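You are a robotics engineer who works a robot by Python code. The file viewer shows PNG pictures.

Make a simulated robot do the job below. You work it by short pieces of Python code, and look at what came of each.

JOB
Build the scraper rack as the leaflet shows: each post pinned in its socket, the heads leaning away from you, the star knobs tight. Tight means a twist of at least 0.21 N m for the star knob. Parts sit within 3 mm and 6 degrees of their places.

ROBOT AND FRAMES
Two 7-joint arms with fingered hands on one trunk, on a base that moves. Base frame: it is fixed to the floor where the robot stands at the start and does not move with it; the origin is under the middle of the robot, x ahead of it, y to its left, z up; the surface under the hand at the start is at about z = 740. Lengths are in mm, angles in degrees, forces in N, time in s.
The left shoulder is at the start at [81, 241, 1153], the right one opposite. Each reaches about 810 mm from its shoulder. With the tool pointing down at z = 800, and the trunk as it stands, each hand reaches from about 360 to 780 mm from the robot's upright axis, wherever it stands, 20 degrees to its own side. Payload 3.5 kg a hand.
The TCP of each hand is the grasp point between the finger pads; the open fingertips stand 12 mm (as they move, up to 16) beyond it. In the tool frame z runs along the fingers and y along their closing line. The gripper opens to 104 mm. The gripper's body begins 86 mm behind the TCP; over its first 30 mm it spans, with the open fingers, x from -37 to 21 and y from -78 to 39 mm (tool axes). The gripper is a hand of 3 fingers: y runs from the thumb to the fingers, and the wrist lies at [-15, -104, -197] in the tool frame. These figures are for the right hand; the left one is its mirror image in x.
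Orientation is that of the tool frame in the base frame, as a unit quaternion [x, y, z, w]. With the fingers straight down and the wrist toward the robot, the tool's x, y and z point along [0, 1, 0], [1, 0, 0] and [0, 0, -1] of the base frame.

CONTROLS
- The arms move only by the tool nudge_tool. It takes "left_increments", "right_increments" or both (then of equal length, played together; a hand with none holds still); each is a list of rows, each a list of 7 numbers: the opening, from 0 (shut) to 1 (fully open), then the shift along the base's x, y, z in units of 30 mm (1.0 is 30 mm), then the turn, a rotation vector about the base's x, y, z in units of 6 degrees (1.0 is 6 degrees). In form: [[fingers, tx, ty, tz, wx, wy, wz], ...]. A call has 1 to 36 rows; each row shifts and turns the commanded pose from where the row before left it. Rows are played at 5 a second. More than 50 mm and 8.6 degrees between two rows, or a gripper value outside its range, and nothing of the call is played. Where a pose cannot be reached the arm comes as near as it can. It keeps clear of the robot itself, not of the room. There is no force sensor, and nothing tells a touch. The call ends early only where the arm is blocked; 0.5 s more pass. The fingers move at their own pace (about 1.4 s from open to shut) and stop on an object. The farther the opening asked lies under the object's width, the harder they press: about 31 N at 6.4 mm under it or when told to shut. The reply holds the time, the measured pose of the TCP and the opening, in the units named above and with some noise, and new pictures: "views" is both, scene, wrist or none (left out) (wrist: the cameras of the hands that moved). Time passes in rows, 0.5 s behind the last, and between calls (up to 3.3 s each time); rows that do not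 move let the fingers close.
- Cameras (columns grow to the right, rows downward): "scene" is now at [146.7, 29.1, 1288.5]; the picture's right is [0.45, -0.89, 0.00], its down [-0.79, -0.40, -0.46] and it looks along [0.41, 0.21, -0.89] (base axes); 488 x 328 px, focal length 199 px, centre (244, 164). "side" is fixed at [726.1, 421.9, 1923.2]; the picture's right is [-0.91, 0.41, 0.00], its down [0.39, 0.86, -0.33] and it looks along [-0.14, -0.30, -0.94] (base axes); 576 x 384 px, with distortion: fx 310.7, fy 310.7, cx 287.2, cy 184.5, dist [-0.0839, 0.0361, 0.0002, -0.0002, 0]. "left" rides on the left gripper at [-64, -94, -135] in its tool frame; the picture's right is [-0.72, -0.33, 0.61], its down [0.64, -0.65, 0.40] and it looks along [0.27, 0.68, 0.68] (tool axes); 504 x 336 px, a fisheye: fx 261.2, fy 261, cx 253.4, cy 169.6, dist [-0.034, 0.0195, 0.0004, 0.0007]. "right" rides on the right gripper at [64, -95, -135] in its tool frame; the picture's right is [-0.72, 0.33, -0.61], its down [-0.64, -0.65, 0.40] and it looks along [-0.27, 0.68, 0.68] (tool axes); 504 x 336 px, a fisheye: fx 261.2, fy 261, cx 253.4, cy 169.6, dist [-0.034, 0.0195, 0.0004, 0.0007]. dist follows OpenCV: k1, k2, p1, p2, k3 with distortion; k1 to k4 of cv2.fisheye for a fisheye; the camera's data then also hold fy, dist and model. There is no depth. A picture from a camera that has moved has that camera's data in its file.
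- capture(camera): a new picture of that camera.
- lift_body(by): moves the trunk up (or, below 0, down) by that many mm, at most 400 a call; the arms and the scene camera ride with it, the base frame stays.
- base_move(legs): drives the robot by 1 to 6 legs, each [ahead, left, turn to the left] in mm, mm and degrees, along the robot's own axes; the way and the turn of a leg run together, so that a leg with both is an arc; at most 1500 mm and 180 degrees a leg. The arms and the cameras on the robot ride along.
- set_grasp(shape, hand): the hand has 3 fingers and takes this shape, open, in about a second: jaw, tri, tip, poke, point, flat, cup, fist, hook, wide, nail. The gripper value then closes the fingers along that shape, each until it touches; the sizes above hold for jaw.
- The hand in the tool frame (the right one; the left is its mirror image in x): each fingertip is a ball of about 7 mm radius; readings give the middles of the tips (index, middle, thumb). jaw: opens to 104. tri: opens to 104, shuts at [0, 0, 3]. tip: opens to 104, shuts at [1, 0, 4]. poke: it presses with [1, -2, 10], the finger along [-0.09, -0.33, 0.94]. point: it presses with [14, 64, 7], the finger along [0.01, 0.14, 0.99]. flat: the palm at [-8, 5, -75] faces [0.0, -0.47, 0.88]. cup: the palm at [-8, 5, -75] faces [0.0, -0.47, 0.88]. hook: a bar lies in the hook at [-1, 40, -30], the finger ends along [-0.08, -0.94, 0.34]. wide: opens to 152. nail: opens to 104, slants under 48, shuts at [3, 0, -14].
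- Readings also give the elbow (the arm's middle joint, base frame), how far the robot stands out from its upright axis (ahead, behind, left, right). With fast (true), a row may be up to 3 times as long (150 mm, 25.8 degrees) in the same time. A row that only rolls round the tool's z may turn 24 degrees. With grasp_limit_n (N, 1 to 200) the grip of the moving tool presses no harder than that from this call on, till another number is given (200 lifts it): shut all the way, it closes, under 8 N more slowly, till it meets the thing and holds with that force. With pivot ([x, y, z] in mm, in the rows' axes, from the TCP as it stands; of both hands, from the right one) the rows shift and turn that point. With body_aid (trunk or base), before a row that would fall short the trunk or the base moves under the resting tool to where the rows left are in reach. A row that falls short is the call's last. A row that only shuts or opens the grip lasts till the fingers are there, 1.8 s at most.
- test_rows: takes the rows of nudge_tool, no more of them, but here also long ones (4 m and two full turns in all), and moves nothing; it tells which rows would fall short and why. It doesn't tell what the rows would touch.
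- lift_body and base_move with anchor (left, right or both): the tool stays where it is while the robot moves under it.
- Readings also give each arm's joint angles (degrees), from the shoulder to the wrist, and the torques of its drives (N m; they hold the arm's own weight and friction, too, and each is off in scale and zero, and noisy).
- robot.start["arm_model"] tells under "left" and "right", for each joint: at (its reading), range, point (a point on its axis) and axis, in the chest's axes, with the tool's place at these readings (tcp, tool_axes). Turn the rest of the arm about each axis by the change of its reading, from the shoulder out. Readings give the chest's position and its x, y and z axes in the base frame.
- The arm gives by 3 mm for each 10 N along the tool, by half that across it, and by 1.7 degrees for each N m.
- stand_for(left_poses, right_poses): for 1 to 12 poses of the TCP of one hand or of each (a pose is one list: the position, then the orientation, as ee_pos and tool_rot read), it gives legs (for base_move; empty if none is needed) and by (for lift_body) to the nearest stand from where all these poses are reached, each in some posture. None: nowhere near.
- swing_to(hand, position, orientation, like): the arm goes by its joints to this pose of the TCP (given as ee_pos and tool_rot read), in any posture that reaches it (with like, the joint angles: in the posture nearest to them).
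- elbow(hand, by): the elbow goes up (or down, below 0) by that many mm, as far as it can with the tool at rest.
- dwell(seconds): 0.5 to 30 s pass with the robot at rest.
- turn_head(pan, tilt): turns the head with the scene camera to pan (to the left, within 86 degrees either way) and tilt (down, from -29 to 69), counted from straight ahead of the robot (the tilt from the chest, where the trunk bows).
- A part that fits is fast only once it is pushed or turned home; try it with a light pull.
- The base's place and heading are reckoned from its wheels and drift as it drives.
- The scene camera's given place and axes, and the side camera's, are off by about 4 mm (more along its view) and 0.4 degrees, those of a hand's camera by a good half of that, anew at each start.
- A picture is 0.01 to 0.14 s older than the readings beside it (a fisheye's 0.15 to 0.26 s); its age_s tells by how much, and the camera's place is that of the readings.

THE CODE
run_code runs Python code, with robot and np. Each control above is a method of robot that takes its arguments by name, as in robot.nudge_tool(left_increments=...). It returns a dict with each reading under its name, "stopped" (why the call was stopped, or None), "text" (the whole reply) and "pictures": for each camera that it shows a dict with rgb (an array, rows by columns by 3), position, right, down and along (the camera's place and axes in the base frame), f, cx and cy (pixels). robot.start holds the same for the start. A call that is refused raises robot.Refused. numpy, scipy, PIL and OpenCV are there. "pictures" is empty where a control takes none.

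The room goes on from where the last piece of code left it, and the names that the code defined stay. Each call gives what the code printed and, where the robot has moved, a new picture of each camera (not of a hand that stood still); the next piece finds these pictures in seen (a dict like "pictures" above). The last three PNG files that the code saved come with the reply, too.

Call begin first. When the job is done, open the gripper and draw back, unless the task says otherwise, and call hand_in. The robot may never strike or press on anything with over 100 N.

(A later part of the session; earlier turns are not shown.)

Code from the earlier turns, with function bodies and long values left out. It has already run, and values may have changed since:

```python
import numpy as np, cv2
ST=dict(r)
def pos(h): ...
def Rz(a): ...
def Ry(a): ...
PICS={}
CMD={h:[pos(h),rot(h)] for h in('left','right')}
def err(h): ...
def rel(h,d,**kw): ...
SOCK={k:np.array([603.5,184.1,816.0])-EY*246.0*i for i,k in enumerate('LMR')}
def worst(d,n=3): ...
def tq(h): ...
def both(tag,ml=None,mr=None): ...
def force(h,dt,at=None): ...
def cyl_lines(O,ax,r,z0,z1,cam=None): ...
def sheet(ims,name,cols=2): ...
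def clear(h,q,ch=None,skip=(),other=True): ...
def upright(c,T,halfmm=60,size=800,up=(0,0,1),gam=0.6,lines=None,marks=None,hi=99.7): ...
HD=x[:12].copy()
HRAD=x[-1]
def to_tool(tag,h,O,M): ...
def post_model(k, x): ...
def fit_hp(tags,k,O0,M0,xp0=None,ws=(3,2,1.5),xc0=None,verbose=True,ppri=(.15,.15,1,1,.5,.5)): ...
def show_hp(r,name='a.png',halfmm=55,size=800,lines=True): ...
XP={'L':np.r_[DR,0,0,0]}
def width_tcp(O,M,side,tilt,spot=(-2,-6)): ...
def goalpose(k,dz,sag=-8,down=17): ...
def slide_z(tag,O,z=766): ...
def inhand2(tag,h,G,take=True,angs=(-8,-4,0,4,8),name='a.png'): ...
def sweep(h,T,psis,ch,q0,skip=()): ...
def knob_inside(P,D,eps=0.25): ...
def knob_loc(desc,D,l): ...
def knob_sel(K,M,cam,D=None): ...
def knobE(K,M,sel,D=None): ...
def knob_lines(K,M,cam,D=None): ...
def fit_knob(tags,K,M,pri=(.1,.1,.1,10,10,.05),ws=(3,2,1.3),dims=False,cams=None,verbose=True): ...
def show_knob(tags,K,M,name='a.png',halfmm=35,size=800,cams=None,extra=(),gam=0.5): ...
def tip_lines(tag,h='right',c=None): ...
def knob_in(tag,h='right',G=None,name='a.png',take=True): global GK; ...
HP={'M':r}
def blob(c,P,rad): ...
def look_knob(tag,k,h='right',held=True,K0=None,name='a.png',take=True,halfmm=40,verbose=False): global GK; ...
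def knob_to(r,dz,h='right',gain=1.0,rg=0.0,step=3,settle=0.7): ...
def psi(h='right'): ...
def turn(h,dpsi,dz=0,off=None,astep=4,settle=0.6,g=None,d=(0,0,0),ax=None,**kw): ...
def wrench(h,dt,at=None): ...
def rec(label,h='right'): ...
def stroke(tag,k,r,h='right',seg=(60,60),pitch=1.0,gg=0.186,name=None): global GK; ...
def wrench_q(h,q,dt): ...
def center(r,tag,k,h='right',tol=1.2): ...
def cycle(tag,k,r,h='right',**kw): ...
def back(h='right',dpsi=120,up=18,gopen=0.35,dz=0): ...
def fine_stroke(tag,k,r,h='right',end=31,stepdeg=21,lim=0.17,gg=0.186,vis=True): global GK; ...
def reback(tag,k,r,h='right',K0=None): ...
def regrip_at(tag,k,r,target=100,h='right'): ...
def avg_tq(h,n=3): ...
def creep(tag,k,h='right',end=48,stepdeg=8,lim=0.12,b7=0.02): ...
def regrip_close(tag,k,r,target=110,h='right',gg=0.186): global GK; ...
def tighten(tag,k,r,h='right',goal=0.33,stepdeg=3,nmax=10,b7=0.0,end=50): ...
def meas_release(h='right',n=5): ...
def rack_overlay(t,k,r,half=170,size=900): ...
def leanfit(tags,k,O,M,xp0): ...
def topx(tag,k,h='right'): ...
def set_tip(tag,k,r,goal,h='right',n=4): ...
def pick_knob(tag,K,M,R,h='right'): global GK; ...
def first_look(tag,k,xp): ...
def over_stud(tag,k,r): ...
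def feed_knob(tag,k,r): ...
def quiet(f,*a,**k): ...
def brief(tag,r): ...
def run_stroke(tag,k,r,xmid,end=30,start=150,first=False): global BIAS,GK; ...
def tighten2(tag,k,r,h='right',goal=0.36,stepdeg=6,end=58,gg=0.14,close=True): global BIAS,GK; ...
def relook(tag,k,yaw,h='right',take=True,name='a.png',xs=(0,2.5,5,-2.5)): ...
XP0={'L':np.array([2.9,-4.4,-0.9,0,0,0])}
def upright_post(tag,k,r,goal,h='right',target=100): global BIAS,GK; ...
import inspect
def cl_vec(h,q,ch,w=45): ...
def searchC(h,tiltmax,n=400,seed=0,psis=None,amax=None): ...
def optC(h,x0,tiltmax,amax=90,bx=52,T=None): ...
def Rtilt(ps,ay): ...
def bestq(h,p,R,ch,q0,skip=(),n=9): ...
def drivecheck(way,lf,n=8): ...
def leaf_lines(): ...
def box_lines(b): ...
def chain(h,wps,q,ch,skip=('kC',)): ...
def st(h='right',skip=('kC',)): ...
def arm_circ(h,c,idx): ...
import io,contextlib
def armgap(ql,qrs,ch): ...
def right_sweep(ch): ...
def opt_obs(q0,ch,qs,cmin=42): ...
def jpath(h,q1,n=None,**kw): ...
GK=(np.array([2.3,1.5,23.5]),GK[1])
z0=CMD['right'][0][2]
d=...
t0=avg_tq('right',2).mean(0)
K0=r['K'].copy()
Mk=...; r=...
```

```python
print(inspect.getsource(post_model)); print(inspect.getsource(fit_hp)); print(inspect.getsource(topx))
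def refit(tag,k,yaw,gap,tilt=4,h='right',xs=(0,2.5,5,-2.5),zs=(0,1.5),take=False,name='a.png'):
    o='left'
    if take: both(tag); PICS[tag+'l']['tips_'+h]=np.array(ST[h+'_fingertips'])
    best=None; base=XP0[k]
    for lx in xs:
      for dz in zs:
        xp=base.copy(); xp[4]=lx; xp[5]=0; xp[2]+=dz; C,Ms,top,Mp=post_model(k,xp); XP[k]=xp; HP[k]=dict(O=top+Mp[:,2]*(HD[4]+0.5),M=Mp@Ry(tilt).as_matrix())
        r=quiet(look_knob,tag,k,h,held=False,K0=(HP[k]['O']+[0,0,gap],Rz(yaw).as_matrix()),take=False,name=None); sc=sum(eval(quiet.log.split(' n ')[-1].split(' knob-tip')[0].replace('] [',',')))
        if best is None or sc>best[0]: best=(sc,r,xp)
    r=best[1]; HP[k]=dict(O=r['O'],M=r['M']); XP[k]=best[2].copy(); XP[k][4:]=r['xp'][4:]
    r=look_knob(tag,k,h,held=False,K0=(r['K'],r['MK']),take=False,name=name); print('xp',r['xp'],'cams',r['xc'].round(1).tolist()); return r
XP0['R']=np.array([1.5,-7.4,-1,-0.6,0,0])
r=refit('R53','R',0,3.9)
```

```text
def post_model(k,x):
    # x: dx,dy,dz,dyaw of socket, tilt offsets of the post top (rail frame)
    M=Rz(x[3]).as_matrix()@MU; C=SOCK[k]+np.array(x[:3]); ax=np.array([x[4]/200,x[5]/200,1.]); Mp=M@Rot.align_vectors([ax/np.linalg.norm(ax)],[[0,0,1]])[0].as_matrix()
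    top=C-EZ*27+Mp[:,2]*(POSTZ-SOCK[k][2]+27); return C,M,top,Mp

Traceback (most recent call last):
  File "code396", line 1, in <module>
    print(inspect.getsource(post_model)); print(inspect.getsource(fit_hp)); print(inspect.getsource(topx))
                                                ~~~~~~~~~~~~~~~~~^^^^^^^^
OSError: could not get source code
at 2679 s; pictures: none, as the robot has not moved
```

```python
def refit(tag,k,yaw,gap,tilt=4,h='right',xs=(0,2.5,5,-2.5),zs=(0,1.5),take=False,name='a.png'):
    if take: both(tag); PICS[tag+'l']['tips_'+h]=np.array(ST[h+'_fingertips'])
    best=None; base=XP0[k]
    for lx in xs:
      for dz in zs:
        xp=base.copy(); xp[4]=lx; xp[5]=0; xp[2]+=dz; C,Ms,top,Mp=post_model(k,xp); XP[k]=xp; HP[k]=dict(O=top+Mp[:,2]*(HD[4]+0.5),M=Mp@Ry(tilt).as_matrix())
        r=quiet(look_knob,tag,k,h,held=False,K0=(HP[k]['O']+[0,0,gap],Rz(yaw).as_matrix()),take=False,name=None); sc=sum(eval(quiet.log.split(' n ')[-1].split(' knob-tip')[0].replace('] [',',')))
        if best is None or sc>best[0]: best=(sc,r,xp)
    r=best[1]; HP[k]=dict(O=r['O'],M=r['M']); XP[k]=best[2].copy(); XP[k][4:]=r['xp'][4:]
    r=look_knob(tag,k,h,held=False,K0=(r['K'],r['MK']),take=False,name=name); print('xp',r['xp'],'cams',np.round(r['xc'],1).tolist()); return r
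XP0['R']=np.array([1.5,-7.4,-1,-0.6,0,0])
for t,y in (('R5',0),('R50',30),('R51',0),('R52',30),('R53',0)):
    r=refit(t,'R',y,4.0); print('   L',PICS[t+'l']['T']['left'][0],'R',PICS[t+'l']['T']['right'][0])
show_hp(r,'b.png',halfmm=75)
```

```text
R5 n [131, 212] [62, 28] knob-tip [0.13, -0.19, -12.62] tilt [0.2, -0.4] yaw 58.9 gap 4.30 | head [0.3, -0.5, 0.4] [-0.5, 3.8, 0.2] | tip [636.3, -314.6, 1011.0] in tool [5.1, 1.0, 24.6]
xp [ 1.4 -7.4 -1.  -0.5  1.6 -0.3] cams [-0.3, -0.8, -2.1, -0.0, 0.0, 0.0, 0.5, 0.5, 0.6, -0.0, -0.0, 0.0]
   L [ 699.9 -211.4 1071. ] R [ 640.  -311.1 1023. ]
R50 n [163, 204] [27, 36] knob-tip [0.17, 1.05, -13.34] tilt [1.8, -1.8] yaw 31.0 gap 4.48 | head [1.2, -1.1, -0.5] [-0.9, 4.2, -0.5] | tip [635.8, -315.3, 1011.1] in tool [5.4, 0.4, 24.7]
xp [ 1.3 -5.7 -0.9 -0.9  1.2 -2.4] cams [0.4, 0.1, -0.1, -0.1, 0.0, 0.0, -0.2, -0.8, -0.1, 0.0, -0.0, -0.0]
   L [ 699.7 -211.2 1071.2] R [ 640.8 -312.  1022.5]
R51 n [153, 203] [63, 28] knob-tip [0.32, -0.53, -13.54] tilt [-0.9, -1.0] yaw 58.7 gap 4.04 | head [0.7, -1.0, -0.3] [-0.2, 4.4, -0.7] | tip [637.2, -314.1, 1012.5] in tool [3.6, 1.1, 22.2]
xp [ 1.5 -7.1  0.5 -0.6  2.3 -0.1] cams [1.0, -0.1, 0.2, -0.0, -0.0, -0.0, -0.9, 0.0, -0.6, 0.0, 0.0, -0.0]
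   L [ 701.1 -210.6 1072.9] R [ 640.9 -316.  1021.2]
R52 n [150, 204] [64, 41] knob-tip [0.16, 0.04, -12.96] tilt [-0.4, -0.2] yaw 29.6 gap 4.02 | head [0.6, -0.7, 0.3] [-0.4, 4.3, -0.4] | tip [637.7, -314.0, 1012.5] in tool [2.5, -0.0, 23.7]
xp [ 1.7 -7.1  0.5 -0.7  2.6 -0. ] cams [0.3, -2.2, -0.0, -0.0, -0.0, -0.0, -1.4, 0.2, 0.0, 0.0, -0.0, -0.0]
   L [ 701.  -210.6 1073. ] R [ 639.5 -315.5 1023.2]
R53 n [161, 201] [66, 42] knob-tip [0.18, -0.02, -13.07] tilt [-0.4, -0.1] yaw 57.3 gap 3.84 | head [0.5, -0.7, 0.4] [-0.2, 4.4, -0.6] | tip [638.3, -314.7, 1012.5] in tool [4.4, 2.0, 23.7]
xp [ 2.3 -7.1  0.5 -0.6  2.6 -0.6] cams [0.1, -0.2, -0.1, -0.0, -0.0, -0.0, -0.6, 0.1, 0.2, -0.0, 0.0, -0.0]
   L [ 701.1 -210.6 1072.9] R [ 638.5 -319.5 1023.1]
at 2679 s; pictures: a.png, b.png
```

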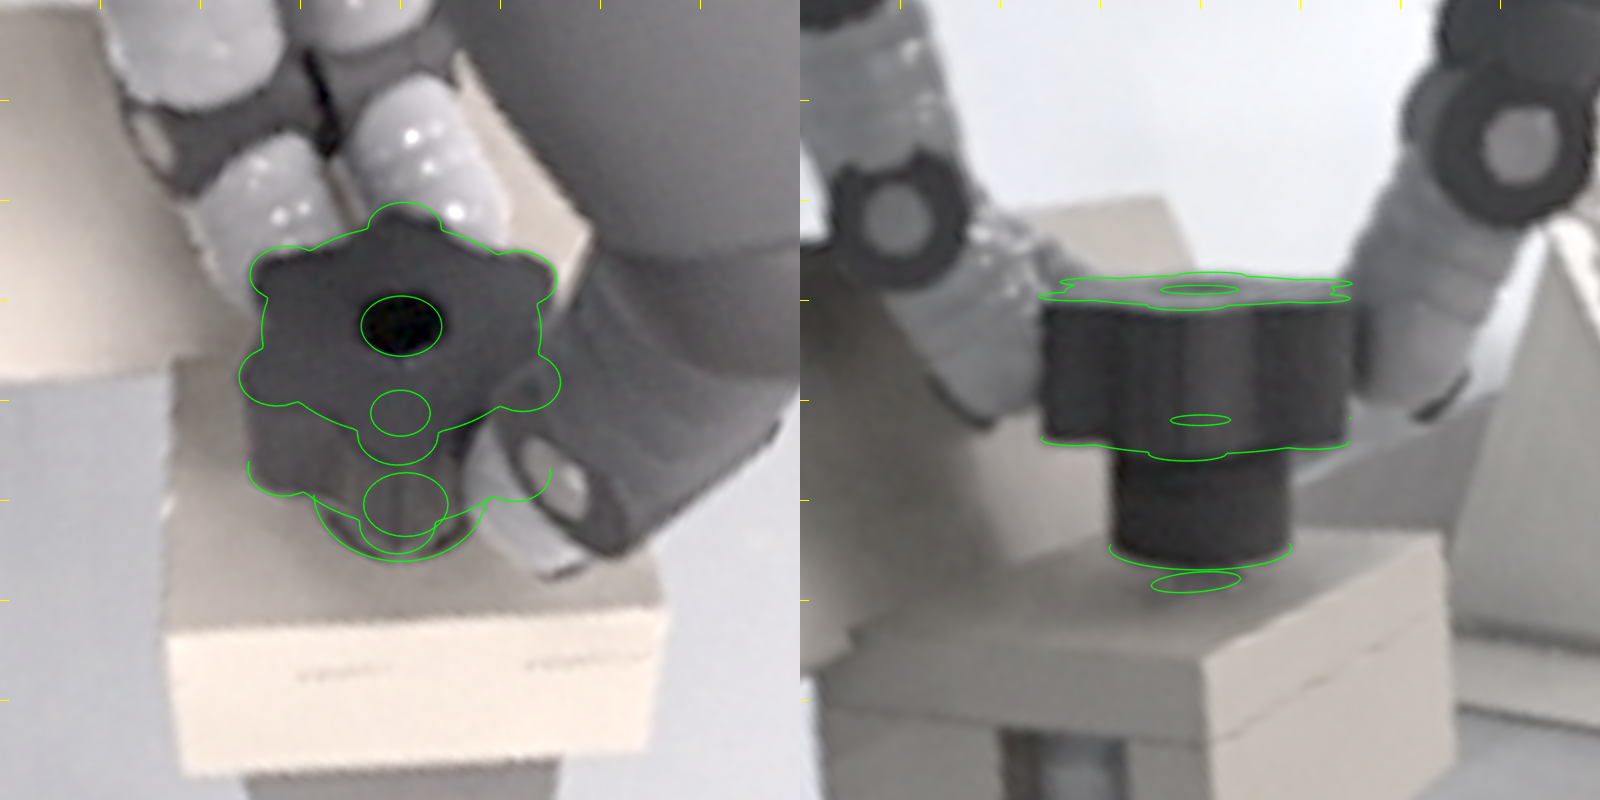

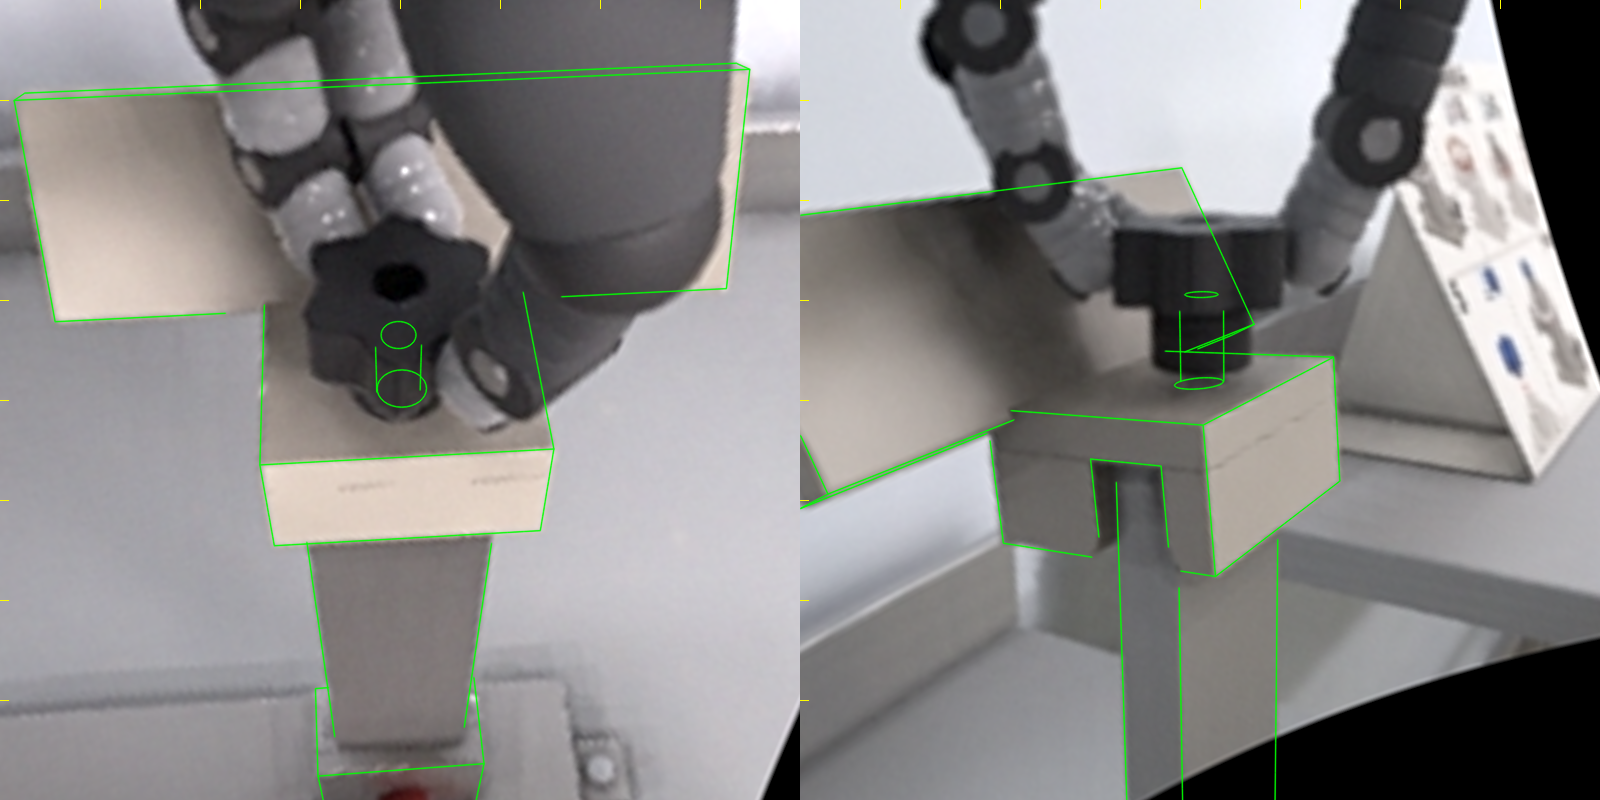

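```python
if 'look_knob0' not in globals(): look_knob0=look_knob
def _cnt(log): return eval(log.split(' n ')[-1].split(' knob-tip')[0].replace('] [',','))
def look_knob(tag,k,h='right',held=True,K0=None,name='a.png',take=True,halfmm=40,verbose=False):
    global GK
    def run(K0_,take_):
        s=io.StringIO()
        with contextlib.redirect_stdout(s): r=look_knob0(tag,k,h,held=False,K0=K0_,name=None,take=take_)
        n=_cnt(s.getvalue()); r['n']=n; r['log']=s.getvalue(); r['sc']=n[0]+n[1]+2*n[2]+2*n[3]-15*max(0,np.hypot(*r['dk'][:2])-0.7)
        return r
    r=run(K0,take); n=r['n']
    if n[0]<120 or n[1]<LMIN or n[2]<50 or np.hypot(*r['dk'][:2])>1.0 or np.abs(r['tilt']).max()>2.5:
        HP0,XP_0=dict(HP[k]),XP[k].copy(); Kp,Mk=K0 if K0 is not None else (r['K'],r['MK']); yw=np.degrees(np.arctan2(Mk[1,0],Mk[0,0])); bestd=np.zeros(3)
        for d in ([0,0,1.5],[0,0,-1.5],[2.2,0,0],[-2.2,0,0],[2,0,1.5],[-2,0,-1.5],[2,0,-1.5],[-2,0,1.5],[0,1.8,0],[0,-1.8,0],[-4.5,0,0],[4.5,0,0]):
            d=np.array(d,float); XP[k]=XP_0+[0,d[1],d[2],0,d[0],0]; HP[k]=dict(HP0,O=HP0['O']+d)
            r2=run((HP[k]['O']+[0,0,GAPNOW],Rz(yw).as_matrix()),False)
            if r2['sc']>r['sc']: r=r2; bestd=d
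        XP[k]=XP_0+[0,bestd[1]*.5,bestd[2]*.5,0,bestd[0],0]; HP[k]=dict(HP0,O=HP0['O']+bestd*[1,.5,.5]); print('(retry %s)'%bestd.tolist(),end=' ')
    print(r['log'],end='')
    if held: GK=to_tool(r['tags'][0],h,r['K'],r['MK'])
    if name:
        ims=[]
        for t in r['tags']:
            c=r['cams'][t]; L=knob_lines(r['K'],r['MK'],c['position'])+cyl_lines(r['O'],r['M'][:,2],HRAD,0,0)[:1]
            ims.append(upright(c,r['tip']+[0,0,2],halfmm=halfmm,size=800,lines=L,gam=0.6)[0])
        sheet(ims,name,2)
    return r
LMIN=170; GAPNOW=3.8
XMID=SOCK['R'][0]+1.7+0.8
K0=r['K'].copy()
back('right',dpsi=147.3-psi('right')); r=look_knob('R6b','R',held=False,K0=(K0,r['MK'])); brief('R6b',r); print(worst(clear('right',ST['right_joint angles'],skip=('headR','postR')),2))
```

```text
R6b n [150, 212] [61, 32] knob-tip [0.35, 0.28, -13.79] tilt [0.3, -0.3] yaw 58.4 gap 3.94 | head [0.4, -0.2, -0.4] [-0.5, 4.2, -0.1] | tip [637.9, -314.7, 1012.5] in tool [-1.9, 1.4, 24.4]
R6b t 2688 psi 147 gap 3.94 yaw 58.4 tipx 637.9 head [0.4, -0.2, -0.4] [-0.5, 4.2, -0.1] J7 0.01 q3,q6 -99.3 -94.4
{'arm': 44, 'leaf': 115}
at 2688 s; pictures: scene, right, side, a.png
```

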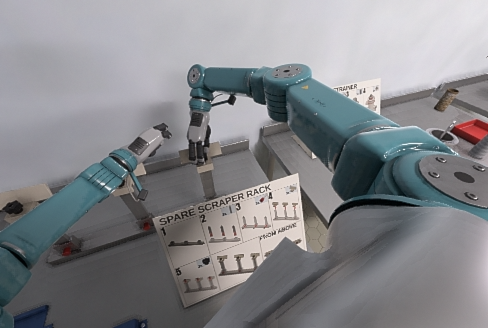

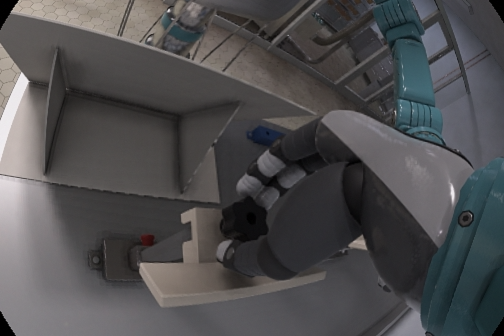

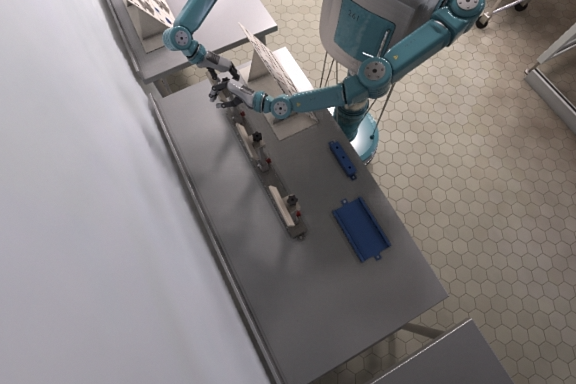

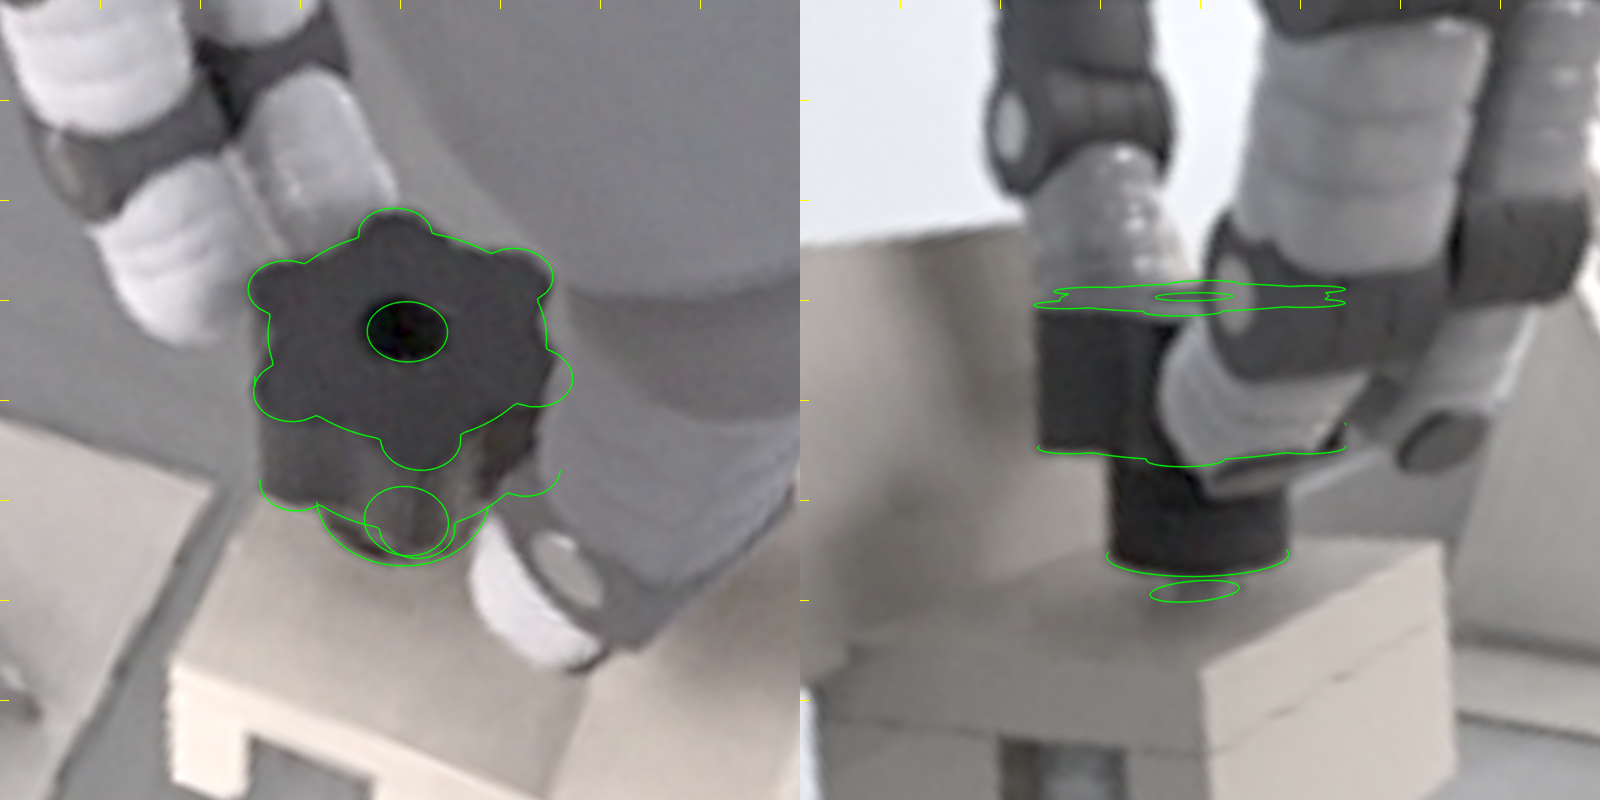

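```python
for i in (2,3):
    GAPNOW=r['gap']-0.3
    r=quiet(run_stroke,'Rs%d'%i,'R',r,XMID); print(quiet.log); brief('Rs%d'%i,r); print(np.round(r['J'],2))
r=look_knob('Rs3b','R',held=False,K0=(r['K'],r['MK']),take=False)
```

```text
Rs2c0 n [147, 206] [59, 28] knob-tip [0.51, 0.13, -13.89] tilt [0.5, -0.4] yaw 58.6 gap 3.98 | head [0.7, -0.4, -0.5] [-0.5, 4.4, -0.2] | tip [637.9, -314.6, 1012.5] in tool [0.4, 0.8, 23.1]
Rs2e n [159, 201] [54, 40] knob-tip [0.34, -0.05, -14.28] tilt [-0.9, -0.4] yaw 0.8 gap 3.49 | head [0.7, -0.8, -0.4] [-0.3, 4.5, -0.6] | tip [637.9, -315.8, 1012.4] in tool [1.1, -0.4, 21.1]
Rs2b n [133, 202] [59, 27] knob-tip [-0.06, 0.91, -14.64] tilt [0.5, -0.6] yaw 0.6 gap 3.56 | head [0.2, 0.3, -0.9] [-0.4, 4.3, -0.0] | tip [638.1, -314.7, 1012.5] in tool [0.2, -1.7, 22.1]

Rs2 t 2708 psi 151 gap 3.56 yaw 0.6 tipx 638.1 head [0.2, 0.3, -0.9] [-0.4, 4.3, -0.0] J7 -0.01 q3,q6 -100.3 -96.0
[ 0. -0.]
Rs3e n [152, 203] [52, 40] knob-tip [-0.01, -0.02, -15.36] tilt [-0.3, -0.1] yaw 60.0 gap 2.95 | head [0.3, -0.6, -1.0] [-0.3, 4.2, -0.9] | tip [637.5, -315.1, 1012.5] in tool [0.4, -0.4, 22.5]
Rs3b n [136, 204] [57, 28] knob-tip [0.31, 0.32, -15.37] tilt [0.6, -0.5] yaw 0.5 gap 3.15 | head [0.6, -0.3, -1.2] [-0.6, 4.2, -0.1] | tip [637.7, -314.7, 1012.5] in tool [0.7, -3.5, 22.7]

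Rs3 t 2725 psi 150 gap 3.15 yaw 0.5 tipx 637.7 head [0.6, -0.3, -1.2] [-0.6, 4.2, -0.1] J7 0.01 q3,q6 -99.8 -95.6
[ 0.  -0.1]
Rs3b n [136, 205] [57, 28] knob-tip [0.28, 0.33, -15.37] tilt [0.6, -0.5] yaw 0.6 gap 3.15 | head [0.6, -0.3, -1.2] [-0.6, 4.2, -0.1] | tip [637.7, -314.7, 1012.5] in tool [0.7, -3.5, 22.7]
at 2725 s; pictures: scene, right, side, a.png
```

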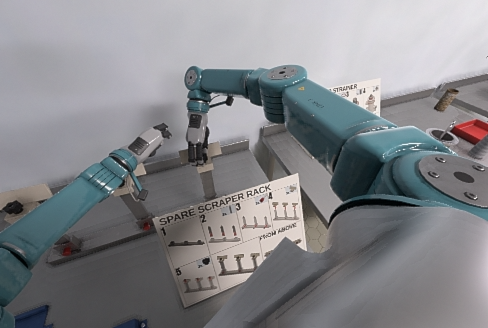

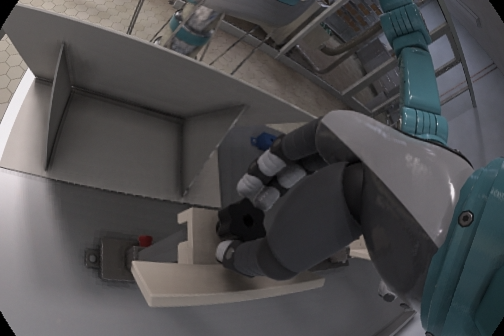

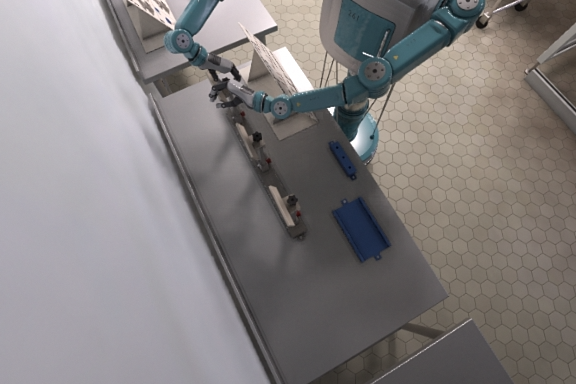

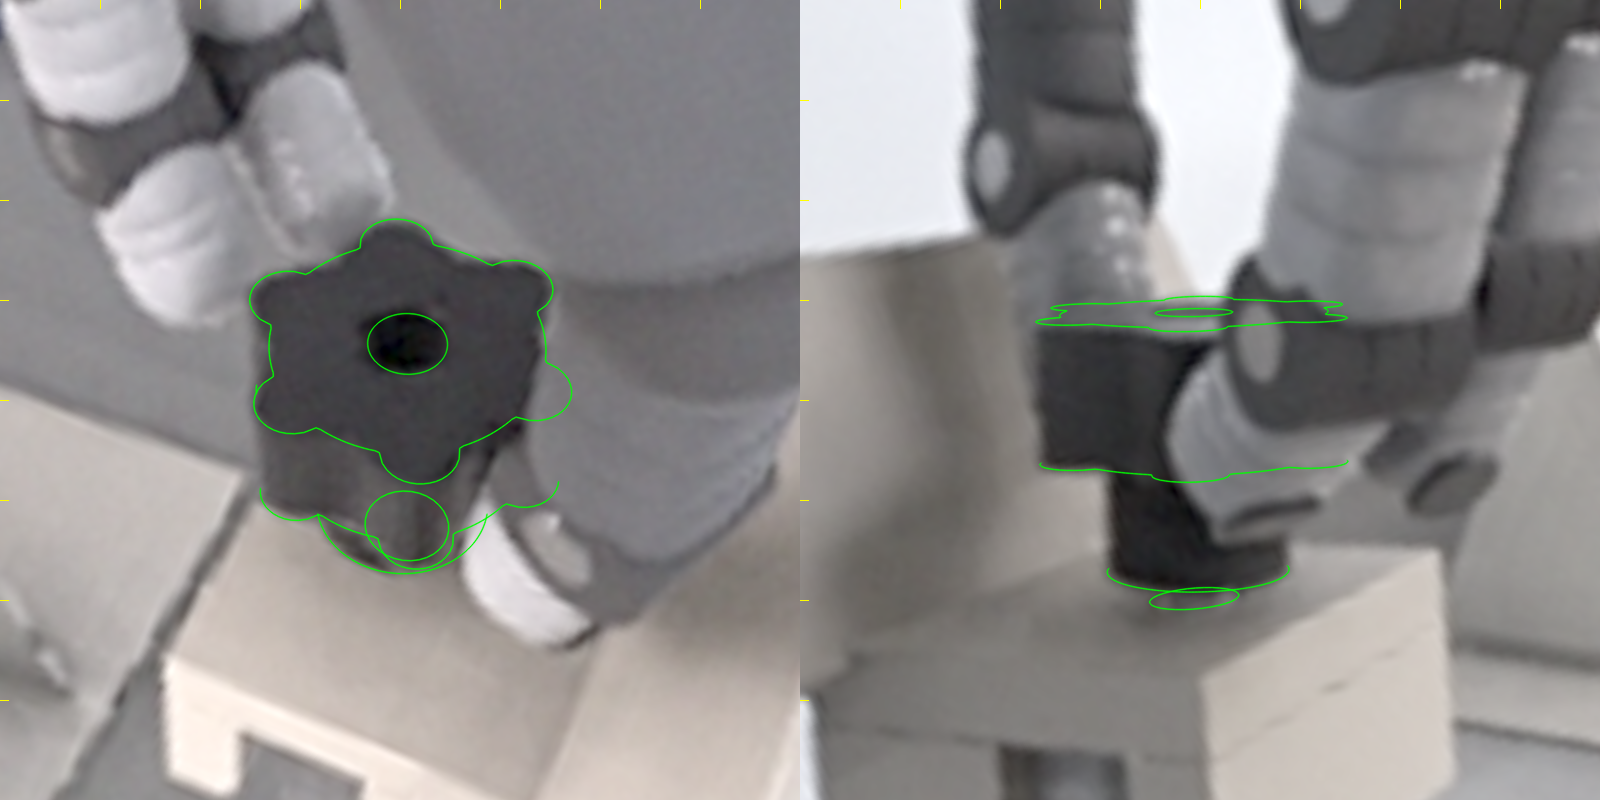

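```python
XP['R'][2]=-0.3; XMID=637.3
for i in (4,5,6):
    GAPNOW=r['gap']-0.3
    r=quiet(run_stroke,'Rs%d'%i,'R',r,XMID); print(quiet.log.strip()); brief('Rs%d'%i,r); print(np.round(r['J'],2))
r=look_knob('Rs6b','R',held=False,K0=(r['K'],r['MK']),take=False)
```

```text
Rs4c0 n [144, 202] [57, 27] knob-tip [0.47, 0.32, -14.38] tilt [0.7, -0.7] yaw 0.4 gap 3.05 | head [0.7, -0.4, -0.1] [-0.6, 4.4, -0.1] | tip [638.5, -314.6, 1011.7] in tool [0.0, -0.7, 22.4]
(retry [0.0, -1.8, 0.0]) Rs4e n [149, 200] [56, 39] knob-tip [0.5, 0.07, -13.87] tilt [0.2, -0.2] yaw 4.0 gap 2.57 | head [0.7, -0.5, 0.9] [-0.2, 4.7, -0.2] | tip [639.0, -318.0, 1011.6] in tool [-2.6, -0.5, 22.2]
(retry [0.0, 1.8, 0.0]) Rs4b n [128, 206] [56, 29] knob-tip [0.72, -0.31, -14.22] tilt [0.7, -0.8] yaw 3.6 gap 2.68 | head [0.9, -0.9, 0.4] [-0.5, 4.3, -0.1] | tip [638.7, -313.6, 1011.7] in tool [0.4, -0.2, 21.5]
Rs4 t 2744 psi 154 gap 2.68 yaw 3.6 tipx 638.7 head [0.9, -0.9, 0.4] [-0.5, 4.3, -0.1] J7 -0.01 q3,q6 -99.2 -99.1
[-0.2 -0. ]
(retry [0.0, -1.8, 0.0]) Rs5e n [153, 201] [55, 43] knob-tip [0.36, -0.16, -13.51] tilt [0.1, -0.1] yaw 2.5 gap 2.25 | head [0.7, -0.7, 1.6] [-0.0, 4.5, -0.1] | tip [638.9, -317.3, 1011.5] in tool [-2.1, -0.2, 21.6]
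Rs5b n [123, 208] [56, 26] knob-tip [0.14, 0.37, -15.28] tilt [0.6, -0.3] yaw 3.3 gap 2.31 | head [0.2, 0.0, -0.3] [-0.4, 4.3, -0.1] | tip [639.4, -315.1, 1011.7] in tool [2.2, 0.2, 21.7]
Rs5 t 2762 psi 153 gap 2.31 yaw 3.3 tipx 639.4 head [0.2, 0.0, -0.3] [-0.4, 4.3, -0.1] J7 0.00 q3,q6 -98.0 -99.2
[-0.1 -0.1]
(retry [0.0, -1.8, 0.0]) Rs6e n [148, 196] [55, 41] knob-tip [0.35, -0.08, -15.51] tilt [-0.1, -0.2] yaw 4.3 gap 1.81 | head [0.6, -0.6, 0.0] [-0.2, 4.4, -0.1] | tip [638.9, -319.3, 1011.5] in tool [-3.3, 0.5, 22.4]
(retry [0.0, 1.8, 0.0]) Rs6b n [126, 213] [54, 31] knob-tip [0.21, 0.17, -15.62] tilt [0.7, -0.7] yaw 2.9 gap 1.83 | head [0.4, -0.3, -0.1] [-0.3, 4.3, -0.0] | tip [639.9, -314.3, 1011.7] in tool [-0.8, -1.1, 23.4]
Rs6 t 2782 psi 154 gap 1.83 yaw 2.9 tipx 639.9 head [0.4, -0.3, -0.1] [-0.3, 4.3, -0.0] J7 0.00 q3,q6 -102.2 -99.0
[-0.1 -0. ]
Rs6b n [126, 211] [53, 31] knob-tip [0.05, 0.38, -15.84] tilt [0.8, -0.7] yaw 2.9 gap 1.84 | head [0.2, -0.1, -0.4] [-0.2, 4.3, -0.1] | tip [640.1, -314.7, 1011.7] in tool [-0.7, -1.1, 23.6]
at 2782 s; pictures: scene, right, side, a.png
```

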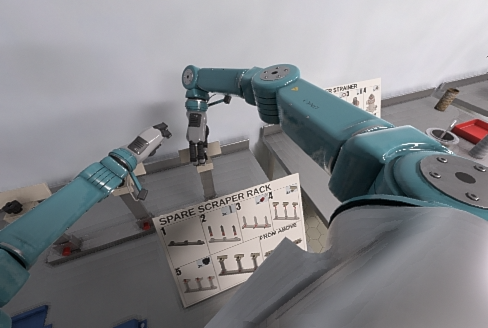

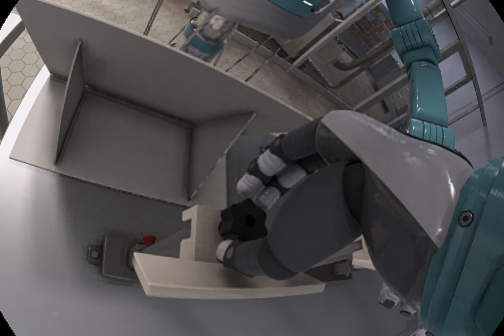

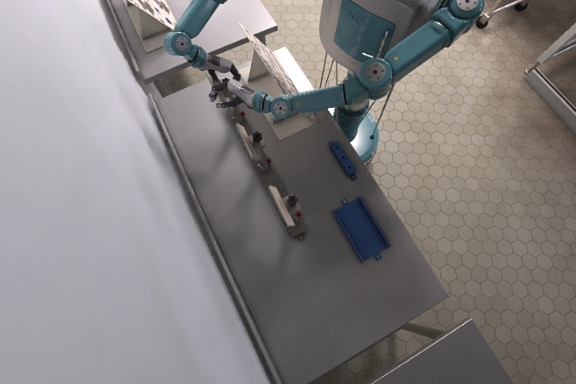

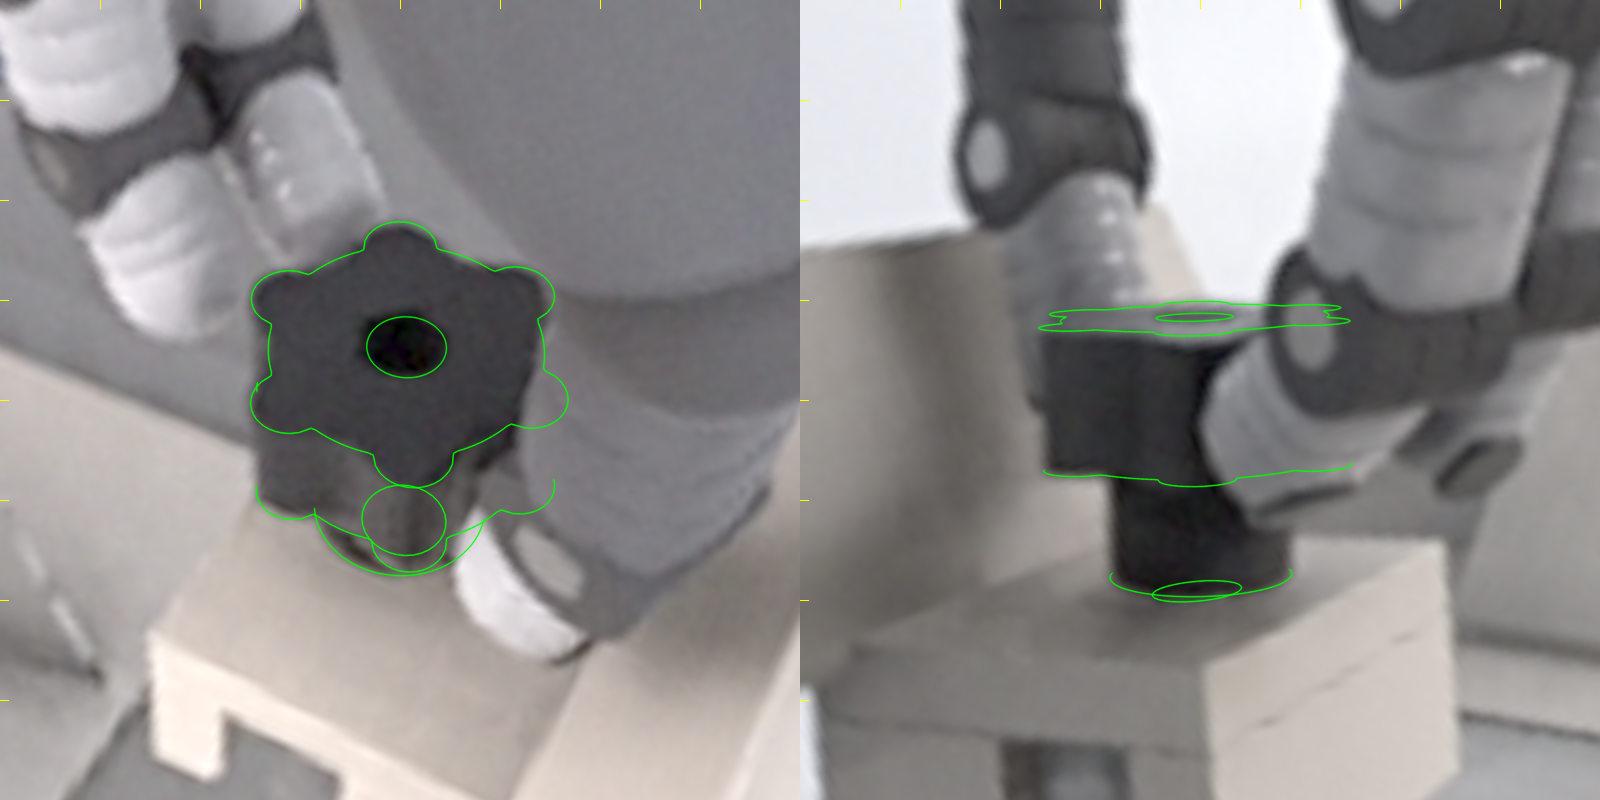

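```python
ims=[]
for t in ('Rs3e','Rs6e','Rs6b'):
    ims.append(cv2.resize(PICS[t+'l']['rgb'][20:200,324:504],None,fx=3.3,fy=3.3,interpolation=cv2.INTER_CUBIC)); print(t,PICS[t+'l']['T']['left'][0],PICS[t+'l']['T']['right'][0],PICS[t+'r']['cmd'][0],PICS[t+'r']['tips'].tolist())
for t in ('Rs3e','Rs6e','Rs6b'):
    ims.append(cv2.resize(PICS[t+'r']['rgb'][110:290,150:330],None,fx=3.3,fy=3.3,interpolation=cv2.INTER_CUBIC))
ims=[(np.clip(i/255.,0,1)**0.7*255).astype(np.uint8) for i in ims]
sheet(ims,'a.png',3)
```

```text
Rs3e [ 699.4 -211.5 1071.3] [ 637.4 -315.3 1019.6] [ 636.6 -315.3 1019.7] [[9.5, 19.3, 4.6], [-8.6, 17.9, 3.7], [0.4, -19.9, 3.0]]
Rs6e [ 699.5 -211.5 1071.4] [ 636.6 -316.6 1018.4] [ 638.3 -316.1 1018.6] [[9.3, 18.2, 3.1], [-9.0, 20.3, 4.4], [-0.4, -18.6, 2.6]]
Rs6b [ 700.3 -211.3 1071.1] [ 638.8 -314.6 1019.4] [ 638.6 -314.1 1019.3] [[9.3, 25.2, 3.5], [-9.2, 25.1, 3.7], [-0.3, -25.8, 3.4]]
at 2782 s; pictures: a.png
```

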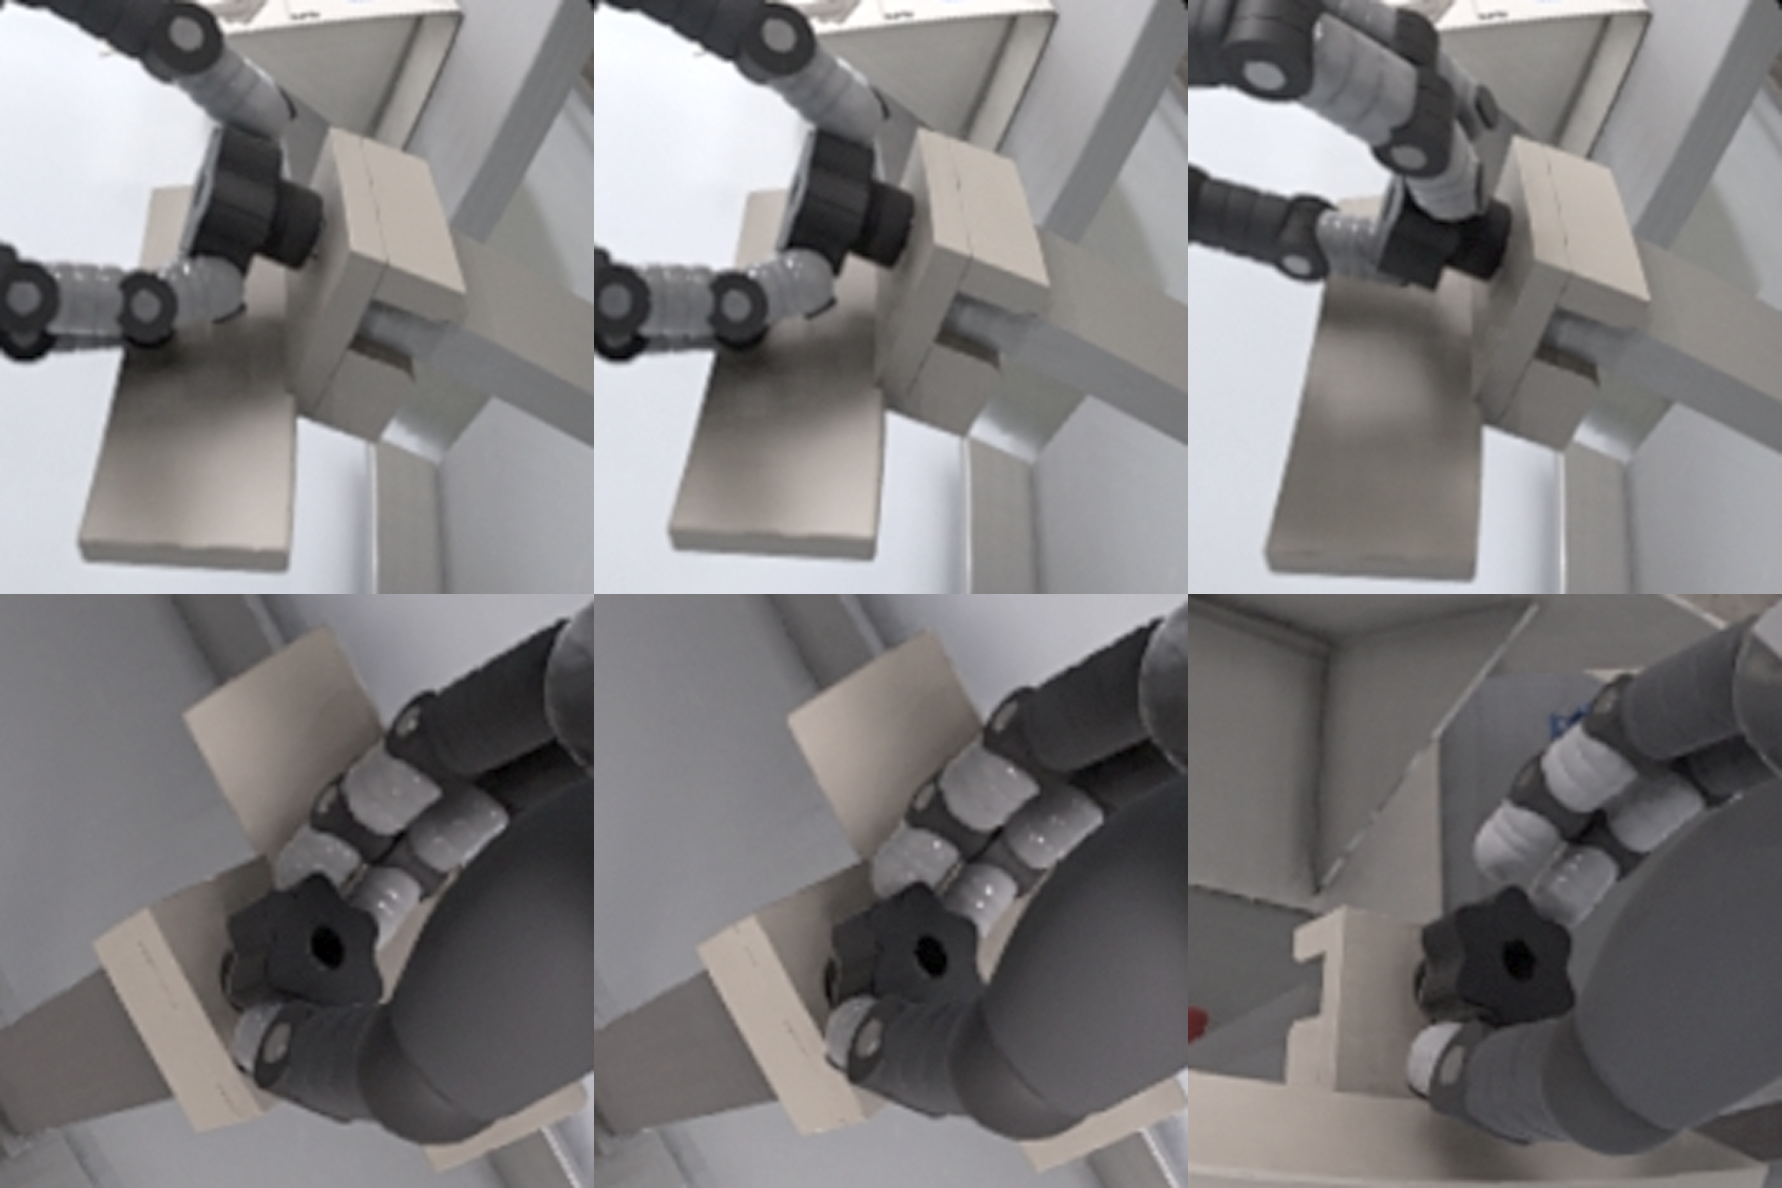

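```python
XMID=636.5
for i in (7,8,9):
    GAPNOW=r['gap']-0.3
    r=quiet(run_stroke,'Rs%d'%i,'R',r,XMID,end=32); print(quiet.log.strip()); brief('Rs%d'%i,r); print(np.round(r['J'],2))
r=look_knob('Rs9b','R',held=False,K0=(r['K'],r['MK']),take=False)
```

```text
Rs7e n [144, 197] [54, 44] knob-tip [0.16, 0.09, -16.03] tilt [-0.2, -0.2] yaw 59.4 gap 1.45 | head [0.6, -0.6, -0.2] [-0.4, 4.3, -0.2] | tip [640.0, -314.7, 1011.6] in tool [0.4, -1.3, 22.4]
Rs7b n [140, 196] [59, 26] knob-tip [0.78, -0.5, -15.23] tilt [-0.0, -0.4] yaw 0.1 gap 1.38 | head [0.7, -0.8, 0.7] [-0.5, 4.1, -0.2] | tip [638.6, -315.2, 1011.7] in tool [1.9, -1.6, 21.7]
Rs7 t 2801 psi 150 gap 1.38 yaw 0.1 tipx 638.6 head [0.7, -0.8, 0.7] [-0.5, 4.1, -0.2] J7 0.00 q3,q6 -98.2 -96.0
[ 0. -0.]
(retry [-2.0, 0.0, 1.5]) Rs8e n [110, 146] [37, 39] knob-tip [-0.01, 0.93, -14.98] tilt [-0.2, -1.0] yaw 4.9 gap -0.93 | head [-0.8, 3.6, 3.3] [-1.0, 6.5, 0.5] | tip [638.1, -318.6, 1013.0] in tool [-1.8, 0.1, 21.6]
(retry [2.0, 0.0, 1.5]) Rs8b n [127, 210] [60, 30] knob-tip [0.23, 0.36, -17.26] tilt [0.2, -0.6] yaw 5.7 gap 0.95 | head [0.4, -0.1, -0.9] [-0.4, 4.2, -0.0] | tip [639.0, -315.3, 1013.9] in tool [0.2, -0.4, 22.8]
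Rs8 t 2820 psi 155 gap 0.95 yaw 5.7 tipx 639.0 head [0.4, -0.1, -0.9] [-0.4, 4.2, -0.0] J7 -0.01 q3,q6 -99.0 -99.9
[-0.2 -0.1]
(retry [0.0, -1.8, 0.0]) Rs9e n [144, 152] [53, 40] knob-tip [0.28, -0.27, -16.54] tilt [0.1, -0.4] yaw 9.5 gap 0.37 | head [0.6, -0.9, 0.4] [-0.3, 4.6, -0.4] | tip [639.3, -318.6, 1013.1] in tool [-3.3, -1.6, 22.7]
Rs9b n [148, 189] [56, 30] knob-tip [0.27, 0.11, -17.03] tilt [-0.3, -1.5] yaw 8.0 gap 0.62 | head [0.6, -0.6, -0.3] [-0.2, 4.3, -0.1] | tip [639.0, -315.8, 1013.1] in tool [1.1, 0.7, 23.0]
Rs9 t 2837 psi 100 gap 0.62 yaw 8.0 tipx 639.0 head [0.6, -0.6, -0.3] [-0.2, 4.3, -0.1] J7 -0.02 q3,q6 -103.9 -55.4
[-0.1 -0. ]
Rs9b n [149, 190] [56, 30] knob-tip [0.27, 0.13, -17.0] tilt [-0.4, -1.5] yaw 8.0 gap 0.61 | head [0.6, -0.6, -0.3] [-0.2, 4.3, -0.1] | tip [638.9, -315.8, 1013.2] in tool [1.1, 0.7, 23.0]
at 2837 s; pictures: scene, right, side, a.png
```

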